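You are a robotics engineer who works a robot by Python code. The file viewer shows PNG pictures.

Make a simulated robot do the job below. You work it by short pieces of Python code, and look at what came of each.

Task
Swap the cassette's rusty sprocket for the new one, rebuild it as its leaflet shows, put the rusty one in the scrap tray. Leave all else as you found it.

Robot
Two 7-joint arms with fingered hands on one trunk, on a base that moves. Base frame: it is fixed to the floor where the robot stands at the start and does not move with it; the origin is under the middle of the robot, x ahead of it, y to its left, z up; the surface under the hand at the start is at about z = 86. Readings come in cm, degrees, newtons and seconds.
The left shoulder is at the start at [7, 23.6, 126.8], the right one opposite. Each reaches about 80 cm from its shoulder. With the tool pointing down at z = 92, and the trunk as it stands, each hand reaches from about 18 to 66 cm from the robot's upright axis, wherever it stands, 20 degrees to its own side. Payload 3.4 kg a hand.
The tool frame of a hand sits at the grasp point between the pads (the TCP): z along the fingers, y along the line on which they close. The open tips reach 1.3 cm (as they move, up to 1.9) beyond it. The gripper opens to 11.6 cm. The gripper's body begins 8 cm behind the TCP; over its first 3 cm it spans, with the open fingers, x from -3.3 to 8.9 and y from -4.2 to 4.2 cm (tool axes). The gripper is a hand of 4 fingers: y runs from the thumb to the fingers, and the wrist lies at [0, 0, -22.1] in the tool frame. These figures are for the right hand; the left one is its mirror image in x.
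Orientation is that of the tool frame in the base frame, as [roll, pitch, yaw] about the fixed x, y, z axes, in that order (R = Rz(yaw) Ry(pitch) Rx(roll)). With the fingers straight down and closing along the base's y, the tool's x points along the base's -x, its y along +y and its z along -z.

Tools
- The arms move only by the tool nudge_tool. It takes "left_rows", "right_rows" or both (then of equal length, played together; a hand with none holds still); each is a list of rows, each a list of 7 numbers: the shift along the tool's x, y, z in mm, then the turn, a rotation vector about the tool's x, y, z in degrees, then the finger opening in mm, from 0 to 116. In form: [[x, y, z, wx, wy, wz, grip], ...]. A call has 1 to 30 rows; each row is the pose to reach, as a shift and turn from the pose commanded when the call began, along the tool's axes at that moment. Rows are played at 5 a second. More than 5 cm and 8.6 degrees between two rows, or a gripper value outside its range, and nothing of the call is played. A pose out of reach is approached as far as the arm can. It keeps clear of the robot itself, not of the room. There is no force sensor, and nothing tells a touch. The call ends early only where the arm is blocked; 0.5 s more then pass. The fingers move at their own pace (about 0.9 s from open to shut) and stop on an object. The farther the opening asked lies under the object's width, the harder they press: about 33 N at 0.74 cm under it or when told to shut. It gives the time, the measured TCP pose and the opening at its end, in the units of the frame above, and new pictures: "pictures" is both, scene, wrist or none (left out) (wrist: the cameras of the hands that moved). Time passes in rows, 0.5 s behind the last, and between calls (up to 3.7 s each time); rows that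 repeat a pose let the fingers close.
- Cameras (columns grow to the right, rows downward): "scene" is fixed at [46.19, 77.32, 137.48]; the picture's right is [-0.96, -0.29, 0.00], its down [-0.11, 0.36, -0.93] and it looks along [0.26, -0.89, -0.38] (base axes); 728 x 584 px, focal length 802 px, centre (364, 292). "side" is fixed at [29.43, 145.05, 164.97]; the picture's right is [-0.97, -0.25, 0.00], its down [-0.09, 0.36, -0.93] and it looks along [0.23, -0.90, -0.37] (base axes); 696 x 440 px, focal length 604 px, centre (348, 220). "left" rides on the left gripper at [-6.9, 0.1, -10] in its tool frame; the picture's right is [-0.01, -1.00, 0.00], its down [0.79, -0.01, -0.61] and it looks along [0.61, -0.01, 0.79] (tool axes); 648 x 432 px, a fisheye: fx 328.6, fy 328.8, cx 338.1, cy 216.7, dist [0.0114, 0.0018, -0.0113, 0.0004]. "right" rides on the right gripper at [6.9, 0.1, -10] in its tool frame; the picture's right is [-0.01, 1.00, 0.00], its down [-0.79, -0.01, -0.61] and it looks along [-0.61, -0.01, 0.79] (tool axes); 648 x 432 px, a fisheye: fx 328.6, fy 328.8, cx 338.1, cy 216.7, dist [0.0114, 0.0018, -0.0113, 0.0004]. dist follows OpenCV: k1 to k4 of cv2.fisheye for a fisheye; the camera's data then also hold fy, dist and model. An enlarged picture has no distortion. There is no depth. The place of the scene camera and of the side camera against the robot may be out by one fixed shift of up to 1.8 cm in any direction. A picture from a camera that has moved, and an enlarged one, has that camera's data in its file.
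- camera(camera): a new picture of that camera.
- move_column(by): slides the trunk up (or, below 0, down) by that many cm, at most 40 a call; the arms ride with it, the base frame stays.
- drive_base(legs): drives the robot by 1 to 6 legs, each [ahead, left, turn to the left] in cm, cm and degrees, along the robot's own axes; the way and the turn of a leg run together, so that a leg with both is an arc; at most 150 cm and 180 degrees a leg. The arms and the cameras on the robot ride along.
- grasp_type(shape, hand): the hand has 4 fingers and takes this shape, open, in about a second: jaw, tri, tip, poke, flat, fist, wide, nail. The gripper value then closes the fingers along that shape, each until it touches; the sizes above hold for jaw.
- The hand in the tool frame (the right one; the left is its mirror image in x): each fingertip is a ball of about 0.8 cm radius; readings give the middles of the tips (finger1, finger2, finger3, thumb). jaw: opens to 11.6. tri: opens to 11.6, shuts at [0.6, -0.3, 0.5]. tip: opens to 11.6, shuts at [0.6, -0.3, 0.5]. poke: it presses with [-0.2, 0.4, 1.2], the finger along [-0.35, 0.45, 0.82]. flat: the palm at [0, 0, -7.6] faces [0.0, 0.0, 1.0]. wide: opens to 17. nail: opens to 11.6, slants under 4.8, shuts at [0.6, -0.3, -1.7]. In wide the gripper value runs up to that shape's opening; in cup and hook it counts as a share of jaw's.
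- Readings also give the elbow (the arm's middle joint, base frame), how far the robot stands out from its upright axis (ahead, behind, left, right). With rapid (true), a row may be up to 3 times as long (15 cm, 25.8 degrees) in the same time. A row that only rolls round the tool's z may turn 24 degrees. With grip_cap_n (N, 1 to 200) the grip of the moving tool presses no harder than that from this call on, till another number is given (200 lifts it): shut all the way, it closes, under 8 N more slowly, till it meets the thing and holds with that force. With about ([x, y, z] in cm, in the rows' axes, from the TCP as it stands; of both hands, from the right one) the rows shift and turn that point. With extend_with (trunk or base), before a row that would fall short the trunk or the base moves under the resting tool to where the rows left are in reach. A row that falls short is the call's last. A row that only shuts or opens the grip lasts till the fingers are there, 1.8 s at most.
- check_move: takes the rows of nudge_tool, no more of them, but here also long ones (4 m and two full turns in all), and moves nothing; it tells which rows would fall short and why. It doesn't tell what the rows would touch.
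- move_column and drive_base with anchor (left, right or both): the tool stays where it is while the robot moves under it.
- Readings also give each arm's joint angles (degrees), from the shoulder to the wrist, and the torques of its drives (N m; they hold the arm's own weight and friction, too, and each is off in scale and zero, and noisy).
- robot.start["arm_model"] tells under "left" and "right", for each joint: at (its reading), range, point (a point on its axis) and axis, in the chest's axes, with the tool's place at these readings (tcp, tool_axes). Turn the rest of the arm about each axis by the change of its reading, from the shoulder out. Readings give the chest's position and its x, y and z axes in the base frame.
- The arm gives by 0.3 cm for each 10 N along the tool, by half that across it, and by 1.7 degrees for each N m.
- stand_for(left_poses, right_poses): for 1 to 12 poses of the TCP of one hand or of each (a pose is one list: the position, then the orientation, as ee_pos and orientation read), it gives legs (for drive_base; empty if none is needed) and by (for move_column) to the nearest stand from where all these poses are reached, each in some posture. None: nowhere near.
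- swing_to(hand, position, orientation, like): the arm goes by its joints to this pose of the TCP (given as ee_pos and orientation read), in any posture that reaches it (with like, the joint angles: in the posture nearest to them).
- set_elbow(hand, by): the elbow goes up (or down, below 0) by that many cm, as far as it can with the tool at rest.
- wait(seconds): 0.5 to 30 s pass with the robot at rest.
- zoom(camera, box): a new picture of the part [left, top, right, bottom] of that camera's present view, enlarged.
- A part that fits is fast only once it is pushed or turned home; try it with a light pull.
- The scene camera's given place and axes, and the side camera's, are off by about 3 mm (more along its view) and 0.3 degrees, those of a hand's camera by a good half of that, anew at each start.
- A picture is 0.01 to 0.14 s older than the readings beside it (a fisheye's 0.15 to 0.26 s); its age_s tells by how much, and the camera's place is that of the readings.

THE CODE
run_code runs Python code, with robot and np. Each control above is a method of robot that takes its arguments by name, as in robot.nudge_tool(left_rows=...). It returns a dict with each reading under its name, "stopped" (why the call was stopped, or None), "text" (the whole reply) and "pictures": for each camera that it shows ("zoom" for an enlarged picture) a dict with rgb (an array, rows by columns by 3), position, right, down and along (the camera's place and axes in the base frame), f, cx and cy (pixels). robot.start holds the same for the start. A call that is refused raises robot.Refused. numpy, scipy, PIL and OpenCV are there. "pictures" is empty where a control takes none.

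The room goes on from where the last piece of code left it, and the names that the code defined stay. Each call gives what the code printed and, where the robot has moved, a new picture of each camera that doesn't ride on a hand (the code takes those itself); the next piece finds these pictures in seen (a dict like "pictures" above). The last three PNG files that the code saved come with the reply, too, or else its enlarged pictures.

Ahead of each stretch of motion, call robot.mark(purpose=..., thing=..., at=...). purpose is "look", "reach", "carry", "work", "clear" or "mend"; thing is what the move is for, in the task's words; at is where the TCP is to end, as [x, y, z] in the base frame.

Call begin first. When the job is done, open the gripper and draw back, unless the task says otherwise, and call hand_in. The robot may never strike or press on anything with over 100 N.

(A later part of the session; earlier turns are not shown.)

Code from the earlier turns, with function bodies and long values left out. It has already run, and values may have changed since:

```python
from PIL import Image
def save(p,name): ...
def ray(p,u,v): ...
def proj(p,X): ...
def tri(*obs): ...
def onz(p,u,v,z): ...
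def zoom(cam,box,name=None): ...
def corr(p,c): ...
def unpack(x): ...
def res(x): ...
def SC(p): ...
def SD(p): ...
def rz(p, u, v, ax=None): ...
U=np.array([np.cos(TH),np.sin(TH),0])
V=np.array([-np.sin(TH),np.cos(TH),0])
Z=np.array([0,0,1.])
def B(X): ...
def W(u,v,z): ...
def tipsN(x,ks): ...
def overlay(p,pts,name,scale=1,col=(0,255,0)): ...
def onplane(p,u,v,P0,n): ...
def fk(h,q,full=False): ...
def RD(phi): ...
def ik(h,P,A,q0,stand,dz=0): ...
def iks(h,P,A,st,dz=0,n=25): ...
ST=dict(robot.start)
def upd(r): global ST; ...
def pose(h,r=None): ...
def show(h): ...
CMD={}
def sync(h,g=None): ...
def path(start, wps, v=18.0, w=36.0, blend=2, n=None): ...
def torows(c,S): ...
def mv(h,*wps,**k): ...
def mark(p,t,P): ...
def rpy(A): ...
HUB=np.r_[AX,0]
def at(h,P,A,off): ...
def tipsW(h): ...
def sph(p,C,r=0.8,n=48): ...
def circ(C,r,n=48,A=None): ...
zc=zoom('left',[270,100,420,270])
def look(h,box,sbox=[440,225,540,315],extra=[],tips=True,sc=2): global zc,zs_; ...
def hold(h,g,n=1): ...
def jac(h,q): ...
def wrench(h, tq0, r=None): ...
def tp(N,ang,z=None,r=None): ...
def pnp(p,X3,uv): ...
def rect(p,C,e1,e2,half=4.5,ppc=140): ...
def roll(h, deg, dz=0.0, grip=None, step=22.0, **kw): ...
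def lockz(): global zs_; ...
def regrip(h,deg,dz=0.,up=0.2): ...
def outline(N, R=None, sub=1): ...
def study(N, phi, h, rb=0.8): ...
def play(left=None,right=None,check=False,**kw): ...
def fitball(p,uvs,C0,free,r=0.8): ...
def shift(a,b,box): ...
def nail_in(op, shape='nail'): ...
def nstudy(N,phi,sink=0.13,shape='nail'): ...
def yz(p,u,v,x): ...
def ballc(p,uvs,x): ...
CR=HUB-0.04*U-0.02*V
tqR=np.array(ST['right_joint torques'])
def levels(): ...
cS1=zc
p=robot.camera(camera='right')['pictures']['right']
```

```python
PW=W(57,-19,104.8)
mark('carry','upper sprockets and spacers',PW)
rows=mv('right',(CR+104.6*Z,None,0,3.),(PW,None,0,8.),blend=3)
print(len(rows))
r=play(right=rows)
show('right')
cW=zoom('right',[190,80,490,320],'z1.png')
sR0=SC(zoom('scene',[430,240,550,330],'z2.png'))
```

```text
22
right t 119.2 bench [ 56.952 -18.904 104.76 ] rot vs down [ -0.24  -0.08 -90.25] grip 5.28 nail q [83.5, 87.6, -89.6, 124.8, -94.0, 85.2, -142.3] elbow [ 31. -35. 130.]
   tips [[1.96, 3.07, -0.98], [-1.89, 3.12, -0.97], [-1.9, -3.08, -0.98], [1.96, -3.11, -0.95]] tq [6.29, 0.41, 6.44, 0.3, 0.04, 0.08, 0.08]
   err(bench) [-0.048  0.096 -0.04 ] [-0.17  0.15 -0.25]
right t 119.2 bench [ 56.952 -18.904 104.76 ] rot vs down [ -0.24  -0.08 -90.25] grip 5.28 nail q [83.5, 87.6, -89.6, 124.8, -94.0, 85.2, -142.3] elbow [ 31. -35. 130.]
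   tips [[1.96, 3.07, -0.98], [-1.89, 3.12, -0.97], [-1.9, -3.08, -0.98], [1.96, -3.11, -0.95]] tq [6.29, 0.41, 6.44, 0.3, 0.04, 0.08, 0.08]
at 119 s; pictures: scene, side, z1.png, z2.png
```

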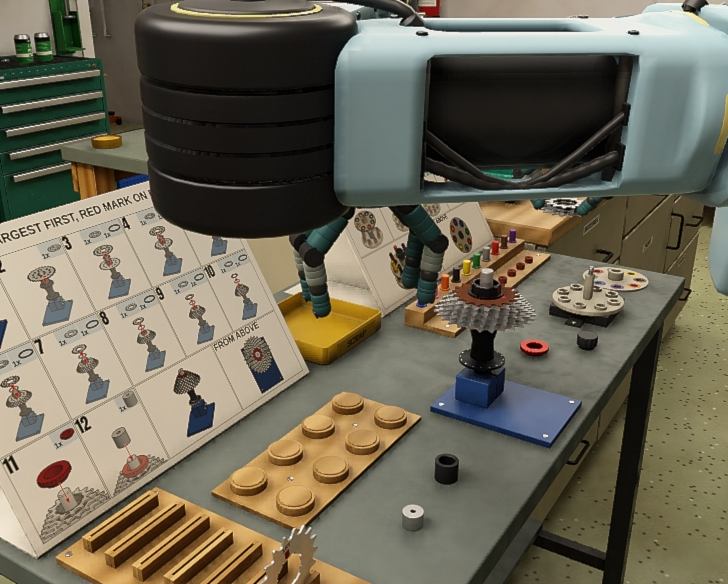

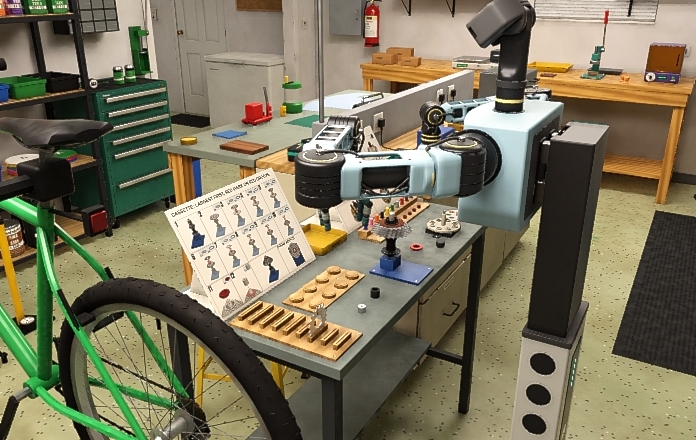

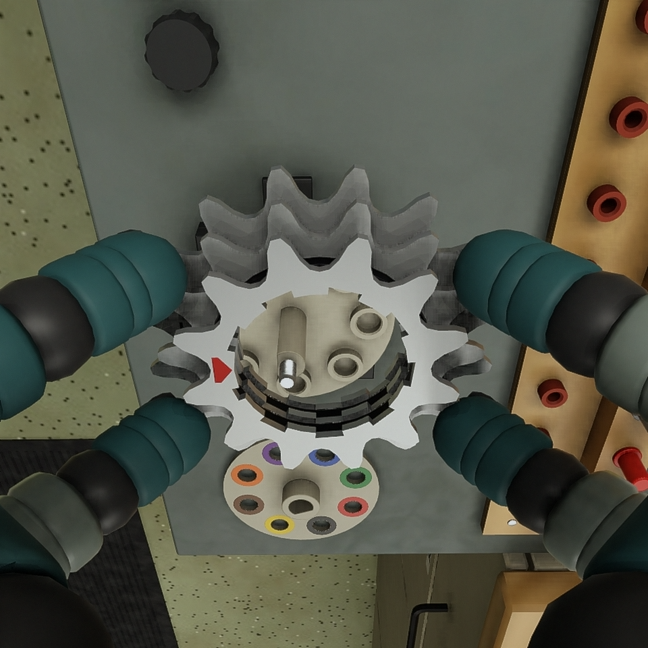

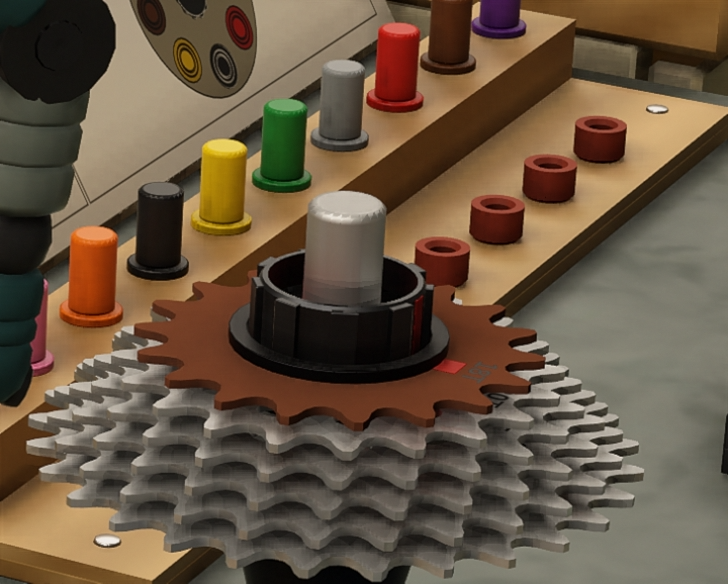

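```python
a=np.hstack([cS1['rgb'],cW['rgb']]);Image.fromarray(a).save('a.png')
sH=SC(zoom('scene',[462,262,512,302],'b.png'))
```

```text
at 119 s; pictures: a.png, b.png
```

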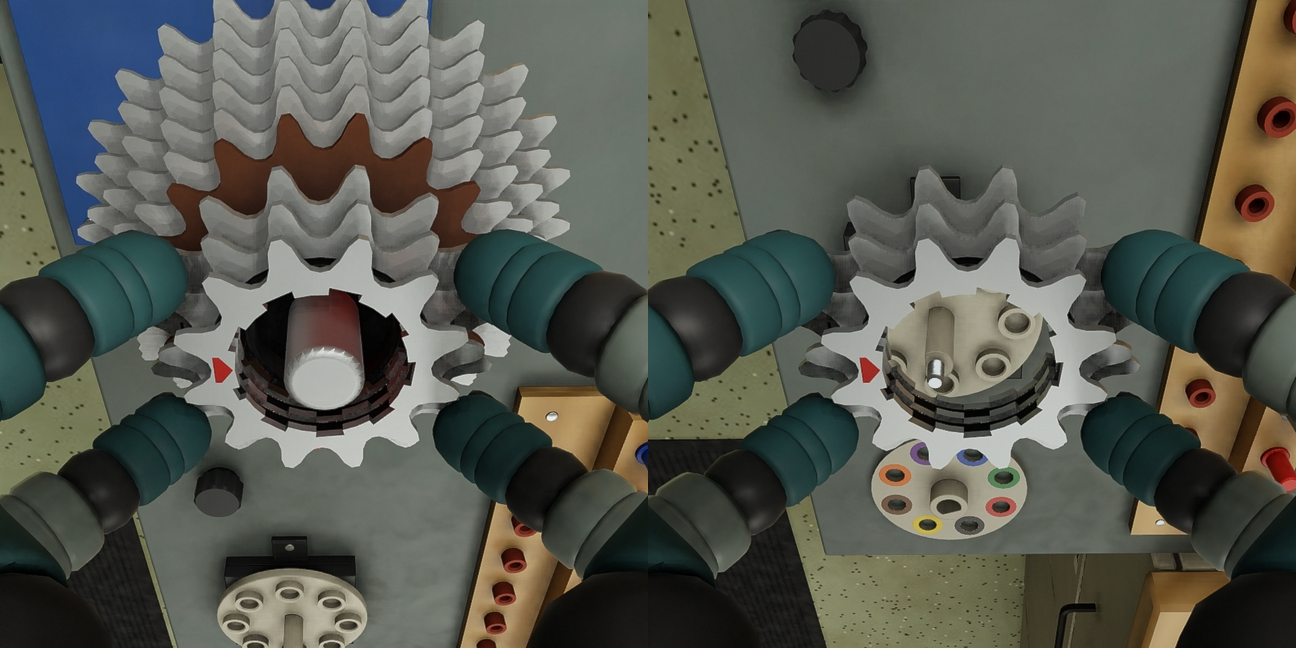

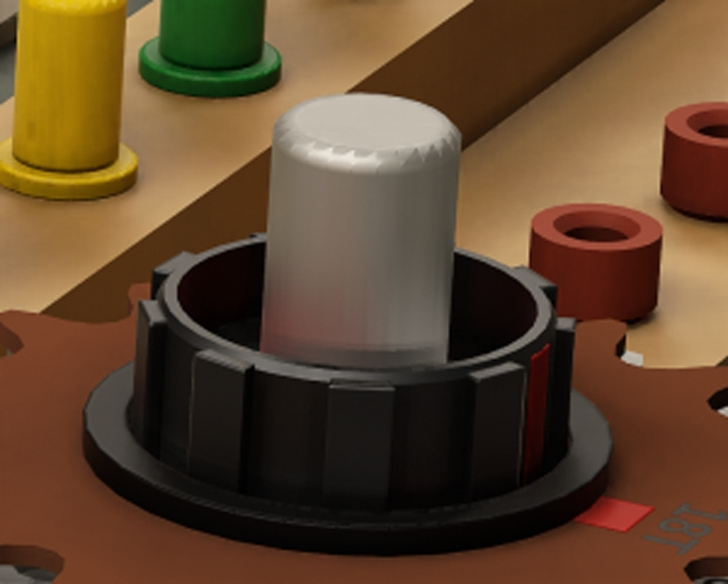

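```python
CL=HUB+0.05*U
mark('reach','rusty sprocket',CL+100.3*Z)
upd(robot.grasp_type(shape='nail',hand='left'));CMD['left'][2]=116
rows=mv('left',(CL+4*V+104.5*Z,RD(-90),74,20.),(CL+103*Z,RD(-90),68,12.),(CL+101.5*Z,RD(-90),64,6.),w=40)
print(len(rows));print(play(left=rows,check=True)['text'][:400])
r=play(left=rows,grip_cap_n=7)
show('left');tqL=np.array(ST['left_joint torques'])
look('left',[170,70,510,330],[430,235,550,325],extra=[circ(HUB+100.32*Z,3.93)])
```

```text
11
Traceback (most recent call last):
  File "code72", line 6, in <module>
    print(len(rows));print(play(left=rows,check=True)['text'][:400])
                           ~~~~~~~~~~~~~~~~~~~~~~~~~~^^^^^^^^
TypeError: string indices must be integers, not 'str'
at 120 s; pictures: scene, side
```

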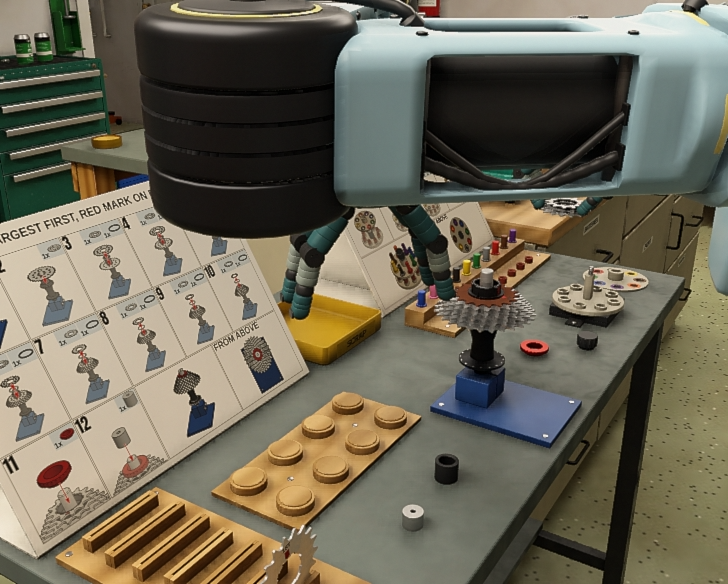

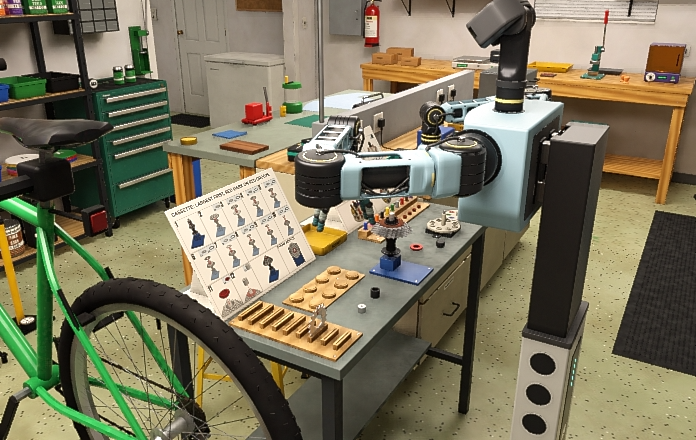

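```python
t=play(left=rows,check=True);print(t[:400])
if 'short' not in t or 'no row' in t.lower() or 'none' in t.lower():
    r=play(left=rows,grip_cap_n=7)
    show('left');tqL=np.array(ST['left_joint torques'])
    look('left',[170,70,510,330],[430,235,550,325],extra=[circ(HUB+100.32*Z,3.93)])
```

```text
every row is in reach
left fingertips at the last pose, as now bent (base frame): [[62.8, -14.4, 101.1], [63.8, -10.7, 101.2], [51.1, -7.2, 101.2], [50.1, -10.8, 101.1]]
left t 123.3 bench [ 57.781   4.827 101.5  ] rot vs down [ -0.08  -0.08 -90.05] grip 6.44 nail q [82.5, -3.1, -94.1, 84.7, -97.2, 85.4, -91.8] elbow [ 54.  35. 126.]
   tips [[-1.83, 3.99, -0.24], [1.94, 4.0, -0.23], [1.86, -3.93, -0.33], [-1.9, -3.98, -0.17]] tq [11.57, 0.06, 6.08, -0.44, -0.1, -0.09, -0.11]
   err(bench) [-0.08 -0.04 -0.  ] [-0.1   0.03 -0.05]
left t 123.3 bench [ 57.781   4.827 101.5  ] rot vs down [ -0.08  -0.08 -90.05] grip 6.44 nail q [82.5, -3.1, -94.1, 84.7, -97.2, 85.4, -91.8] elbow [ 54.  35. 126.]
   tips [[-1.83, 3.99, -0.24], [1.94, 4.0, -0.23], [1.86, -3.93, -0.33], [-1.9, -3.98, -0.17]] tq [11.57, 0.06, 6.08, -0.44, -0.1, -0.09, -0.11]
at 123 s; pictures: scene, side, z1.png, z2.png
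```

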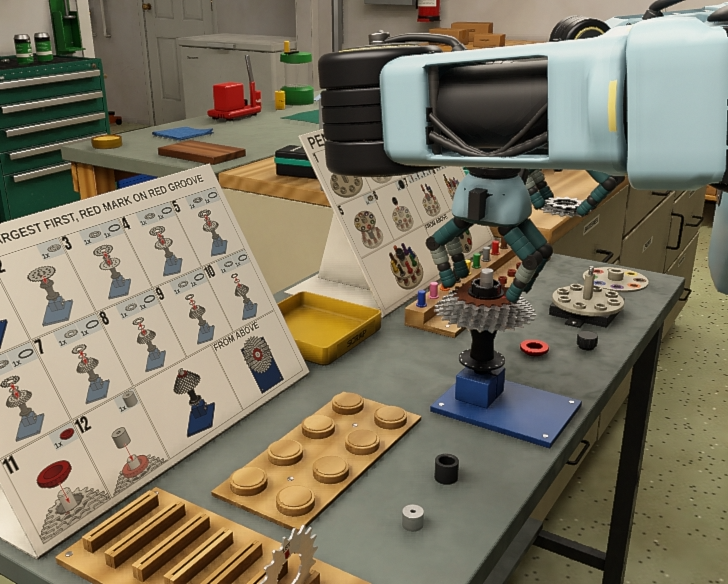

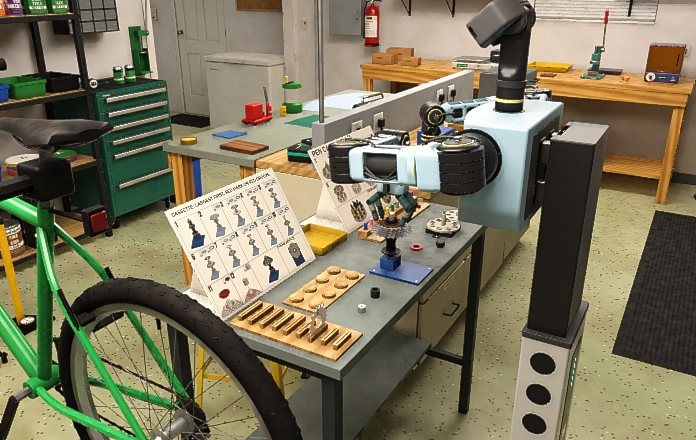

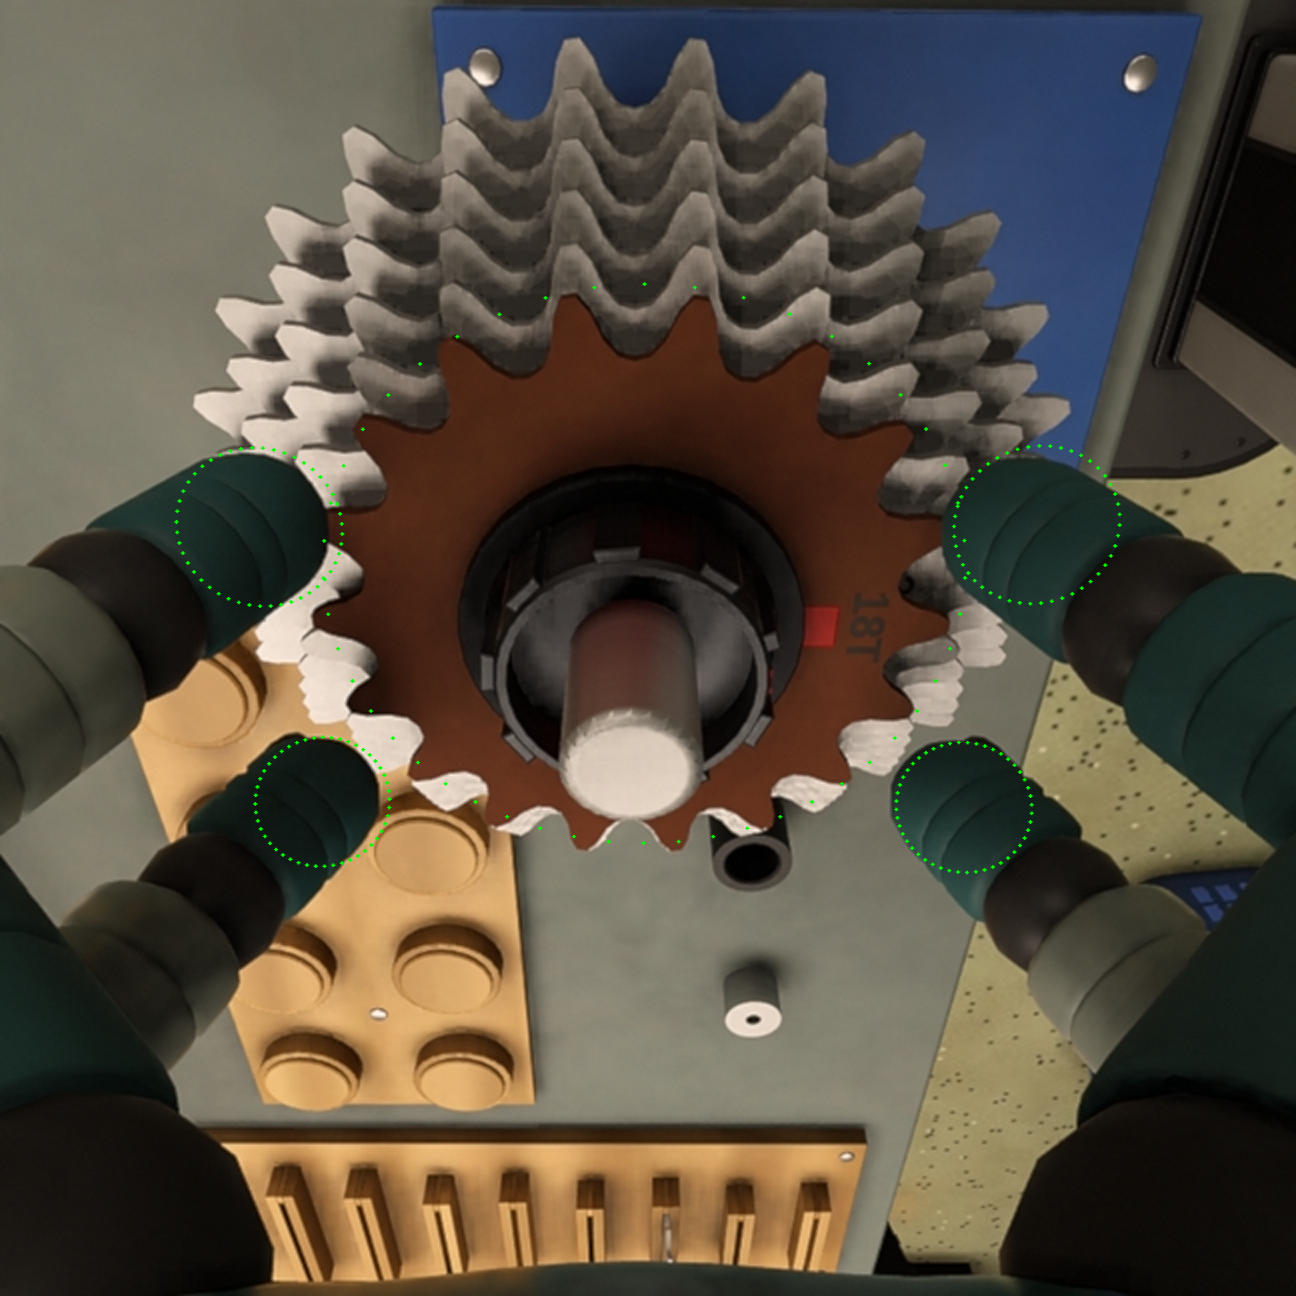

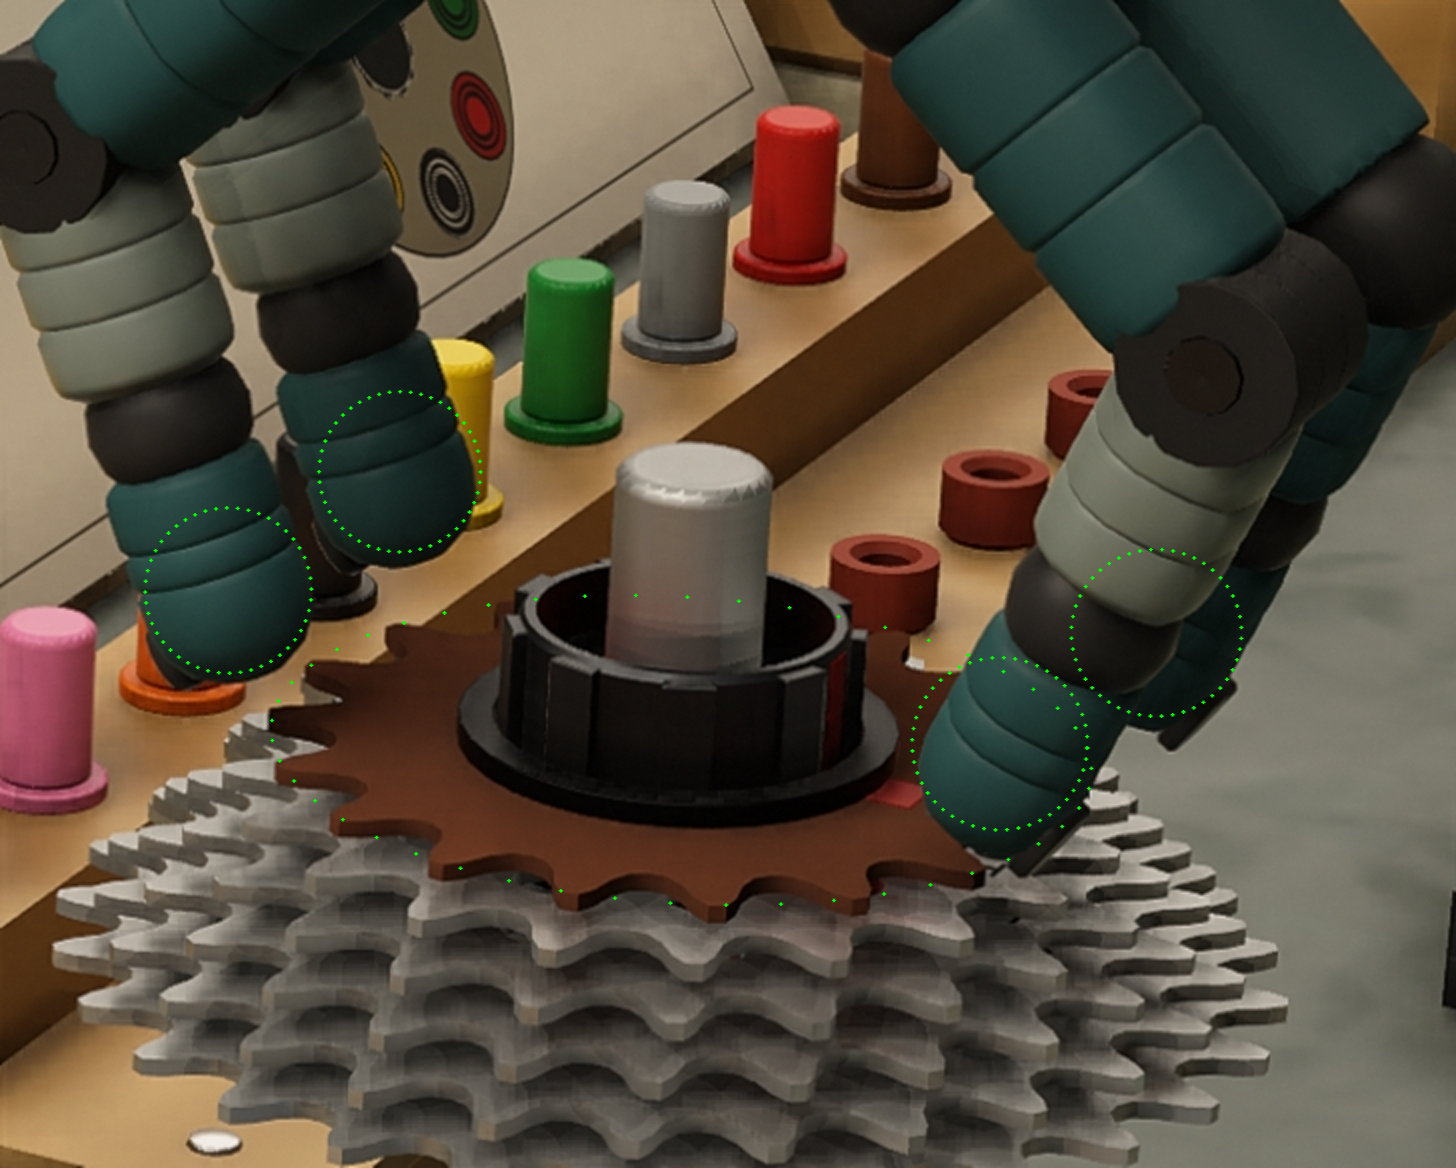

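```python
cR0=zc;sR1=zs_
A=RD(-90)
rows=[[CL+z*Z,A,g] for z,g in[(101.1,63),(100.75,62),(100.6,61),(100.48,59),(100.35,57),(100.2,54),(100.05,0),(100.0,0),(100.0,0)]]
r=play(left=rows,grip_cap_n=7)
print(wrench('left',tqL))
look('left',[170,70,510,330],[430,235,550,325],tips=False)
```

```text
left t 125.7 bench [ 57.804   4.895 100.17 ] rot vs down [ -0.16   0.   -90.05] grip 5.25 nail q [81.3, -3.2, -95.4, 84.0, -98.2, 84.1, -92.1] elbow [ 54.  35. 126.]
   tips [[-1.9, 2.8, -1.15], [1.88, 2.78, -1.19], [1.86, -2.63, -1.15], [-1.86, -3.12, -1.01]] tq [9.66, -0.47, 5.47, -0.12, 0.27, -0.15, -0.04]
   err(bench) [-0.058  0.029  0.17 ] [-0.07  0.12 -0.05]
[-1.67 -0.55 -3.1   0.01  0.02  0.07]
at 126 s; pictures: scene, side, z1.png, z2.png
```

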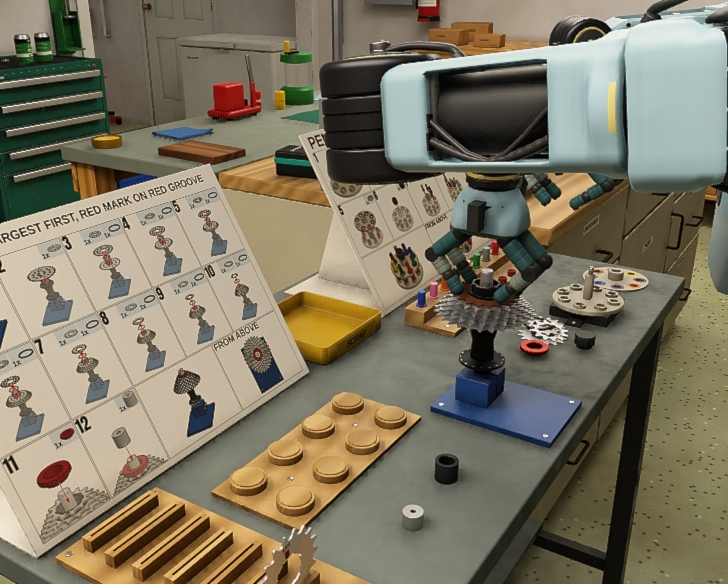

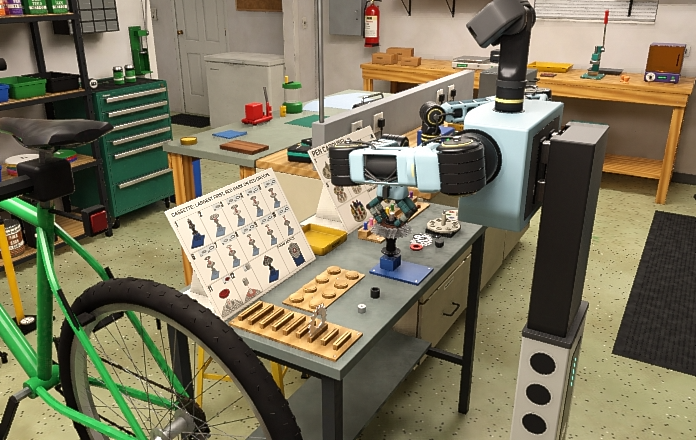

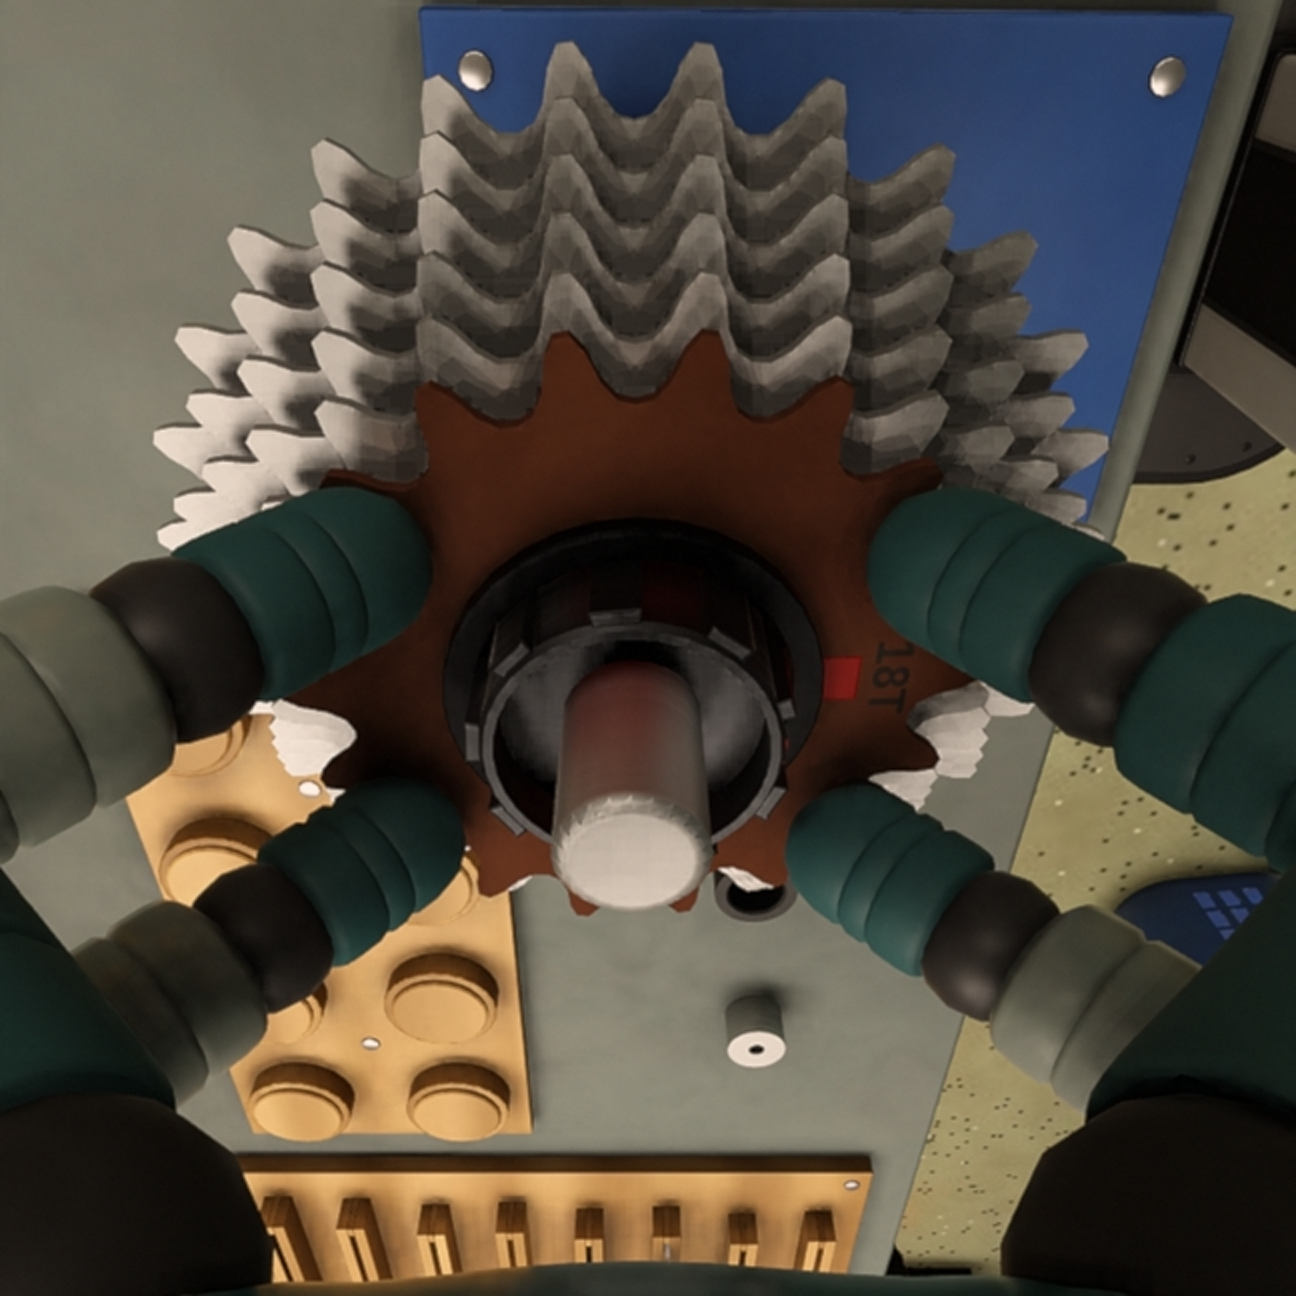

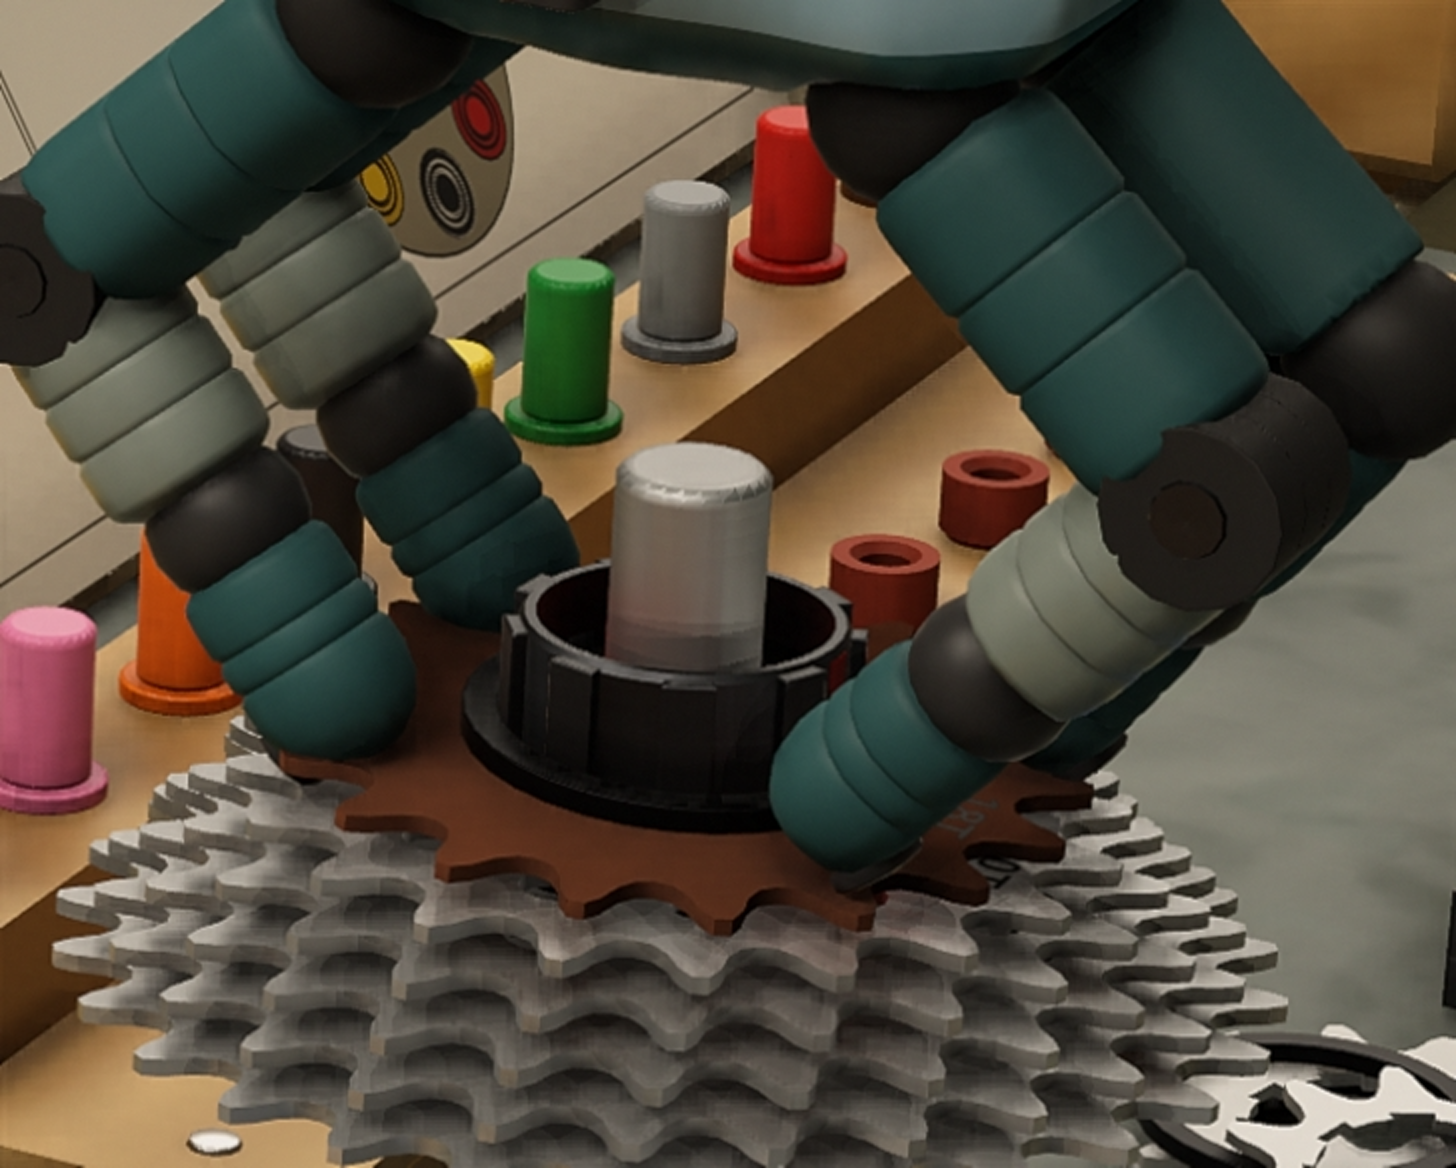

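```python
show('right')
p=robot.camera(camera='right')['pictures']['right'];save(p,'a.png')
sD=SC(zoom('scene',[490,275,640,385],'b.png'))
cD=zoom('right',[170,20,510,340],'c.png')
print(ST['text'])
```

```text
right t 125.7 bench [ 56.96  -18.933 104.77 ] rot vs down [ -0.24  -0.08 -90.25] grip 3.44 nail q [83.6, 87.5, -89.5, 124.9, -94.0, 85.3, -142.1] elbow [ 31. -35. 130.]
   tips [[1.84, 2.49, -1.61], [-1.92, 2.44, -1.81], [-1.95, -2.48, -1.71], [1.91, -2.43, -1.69]] tq [6.46, 1.39, 6.21, 0.07, 0.07, 0.05, 0.06]
t: 125.7
left_ee_pos: [57.0, -10.78, 100.17]
left_orientation: [-179.9, 0.1, 74.4]
left_grip_width: 5.25
left_shape: nail
left_fingertips: [[-1.9, 2.8, -1.15], [1.88, 2.78, -1.19], [1.86, -2.63, -1.15], [-1.86, -3.12, -1.01]]
left_joint angles: [81.3, -3.2, -95.4, 84.0, -98.2, 84.1, -92.1]
left_joint torques: [9.66, -0.47, 5.47, -0.12, 0.27, -0.15, -0.04]
left_elbow: [61.08, 19.35, 125.69]
right_ee_pos: [49.8, -33.51, 104.77]
right_orientation: [-179.9, 0.2, 74.2]
right_grip_width: 3.44
right_shape: nail
right_fingertips: [[1.84, 2.49, -1.61], [-1.92, 2.44, -1.81], [-1.95, -2.48, -1.71], [1.91, -2.43, -1.69]]
right_joint angles: [83.6, 87.5, -89.5, 124.9, -94.0, 85.3, -142.1]
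right_joint torques: [6.46, 1.39, 6.21, 0.07, 0.07, 0.05, 0.06]
right_elbow: [20.28, -42.04, 129.72]
left joints allow a turn about the tool's z of: [80.0, -270.0]
trunk travel left (down, up): [-80.9, 13.1]
robot x, y, heading: [23.65, 9.96, -15.4]
stands out: [45.3, 26.3, 28.9, 57.5]
chest position: [23.66, 9.7, 130.17]
chest axes: [[0.964, -0.2658, -0.0025], [0.2658, 0.964, 0.0017], [0.0019, -0.0023, 1.0]]
at 127 s; pictures: a.png, b.png, c.png
```

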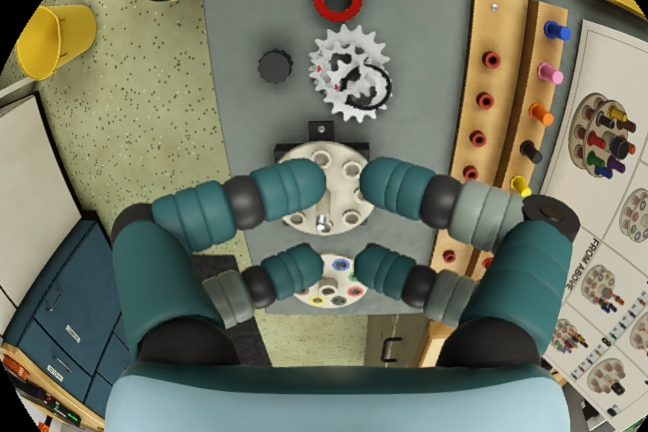

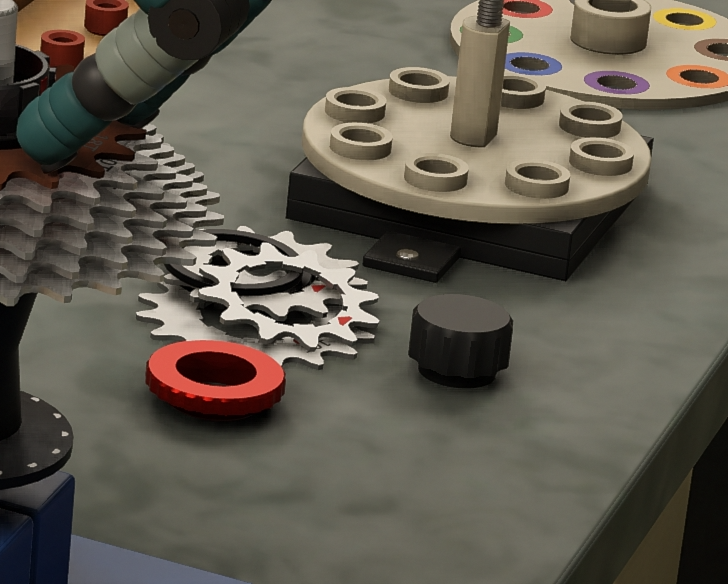

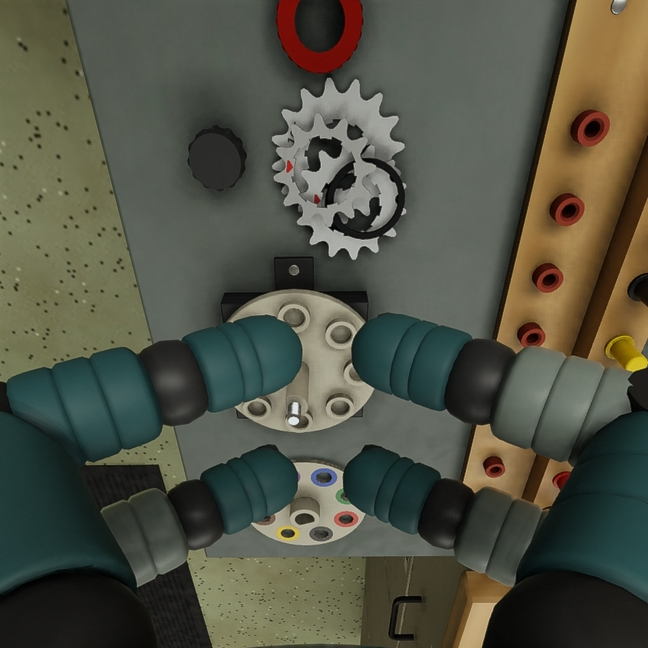

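```python
r=robot.camera(camera='left');print(r['text'][:900])
save(r['pictures']['left'],'a.png')
p1=SC(zoom('scene',[445,280,485,312]));p2=SC(zoom('scene',[488,285,528,317]))
Image.fromarray(np.hstack([p1['rgb'],p2['rgb']])).save('b.png')
p3=zoom('side',[365,195,425,245],'c.png')
```

```text
taken
at 127 s; pictures: a.png, b.png, c.png
```

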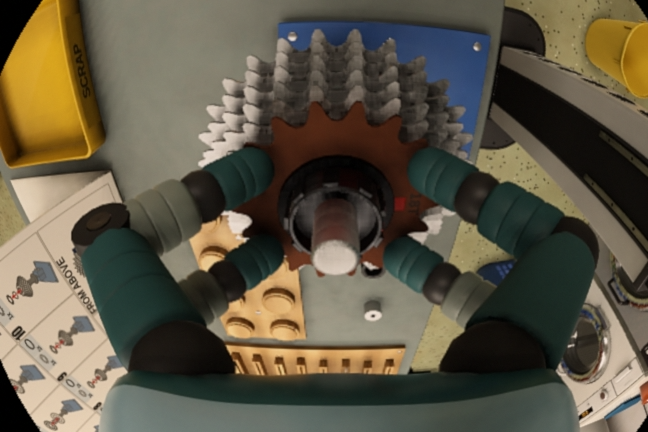

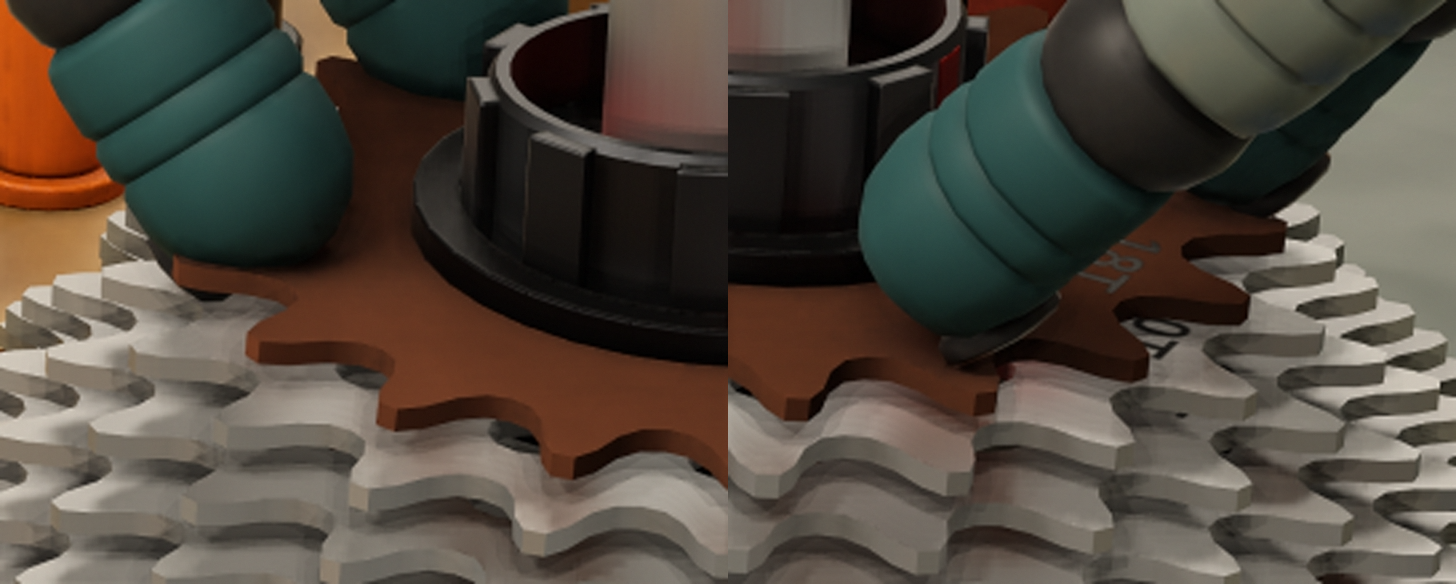

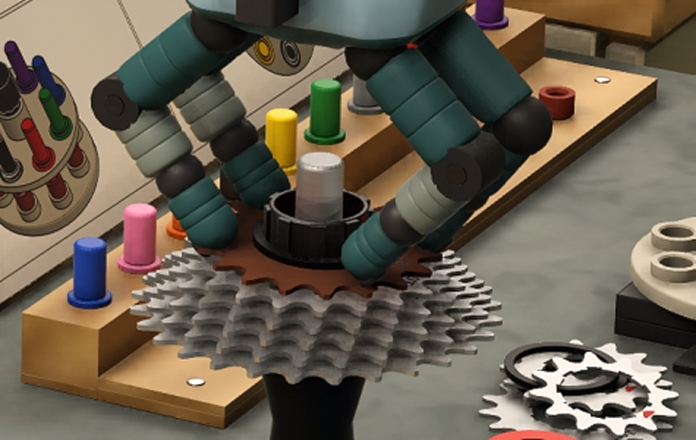

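```python
for nm,bx in [('mark12',(205,345,245,395)),('teeth12',(262,236,385,290)),('teeth16',(265,175,375,205)),('fingerL',(90,245,180,320)),('fingerR',(465,245,560,320))]:
    print(nm,shift(cS1,cW,[2*v for v in bx]))
print(cS1['f'])
cD1=zoom('right',[300,10,410,130],'a.png')
sD1=SC(zoom('scene',[510,312,580,362],'b.png'))
dD1=SD(zoom('side',[402,226,446,258],'c.png'))
```

```text
mark12 (-0.75, 0.0, 0.96)
teeth12 (-0.75, -0.75, 0.98)
teeth16 (-0.5, -0.5, 0.89)
fingerL (-0.25, 0.0, 0.92)
fingerR (-0.75, 0.25, 0.99)
620.4
at 127 s; pictures: a.png, b.png, c.png
```

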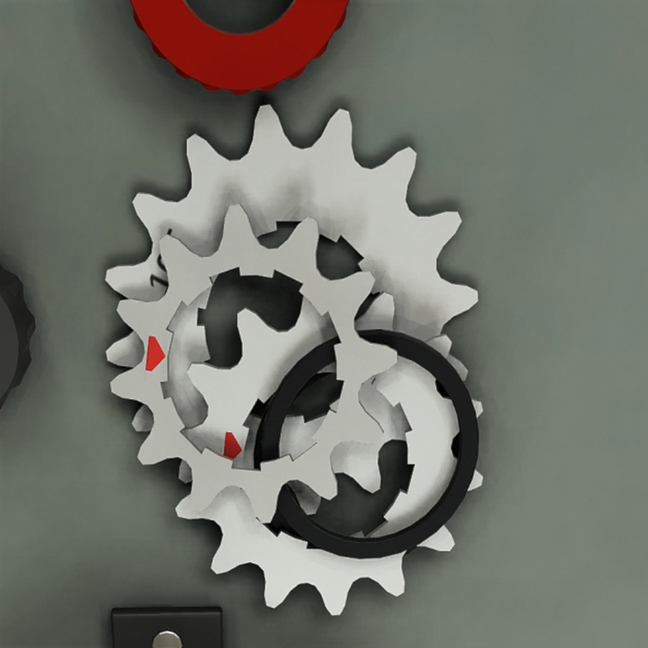

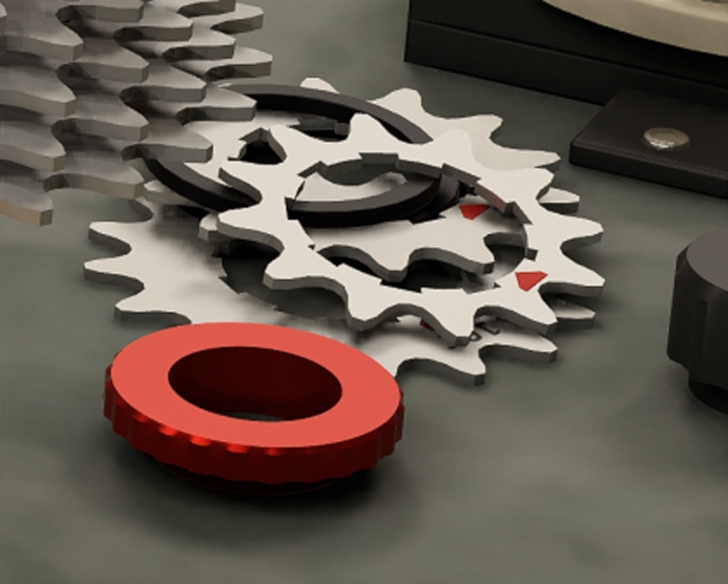

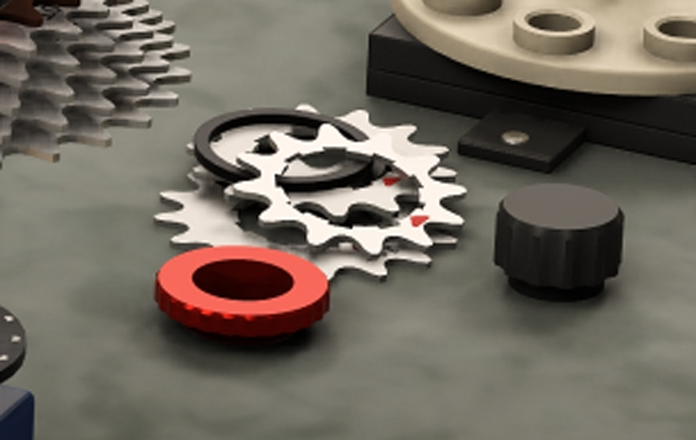

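```python
mark('mend','rusty sprocket',CL+100.2*Z)
rows=[[CL+z*Z,A,g] for z,g in[(100.1,50),(100.2,54),(100.2,54)]]
r=play(left=rows)
print(wrench('left',tqL))
p1=SC(zoom('scene',[445,280,485,312]));p2=SC(zoom('scene',[488,285,528,317]))
Image.fromarray(np.hstack([p1['rgb'],p2['rgb']])).save('b.png')
look('left',[220,110,460,300],[440,255,540,325],tips=False)
```

```text
left t 127.6 bench [ 57.729   4.978 100.3  ] rot vs down [ -0.16   0.   -90.05] grip 5.38 nail q [81.5, -3.2, -95.2, 84.3, -98.1, 84.3, -91.9] elbow [ 54.  35. 126.]
   tips [[-1.92, 2.84, -1.07], [1.87, 2.9, -0.97], [1.87, -2.7, -1.19], [-1.83, -3.19, -0.92]] tq [11.05, 0.05, 5.7, -0.37, 0.05, -0.13, 0.03]
   err(bench) [-0.133  0.112  0.1  ] [-0.07  0.12 -0.05]
[-0.61 -0.09 -1.22 -0.02 -0.    0.13]
at 128 s; pictures: scene, side, b.png, z1.png, z2.png
```

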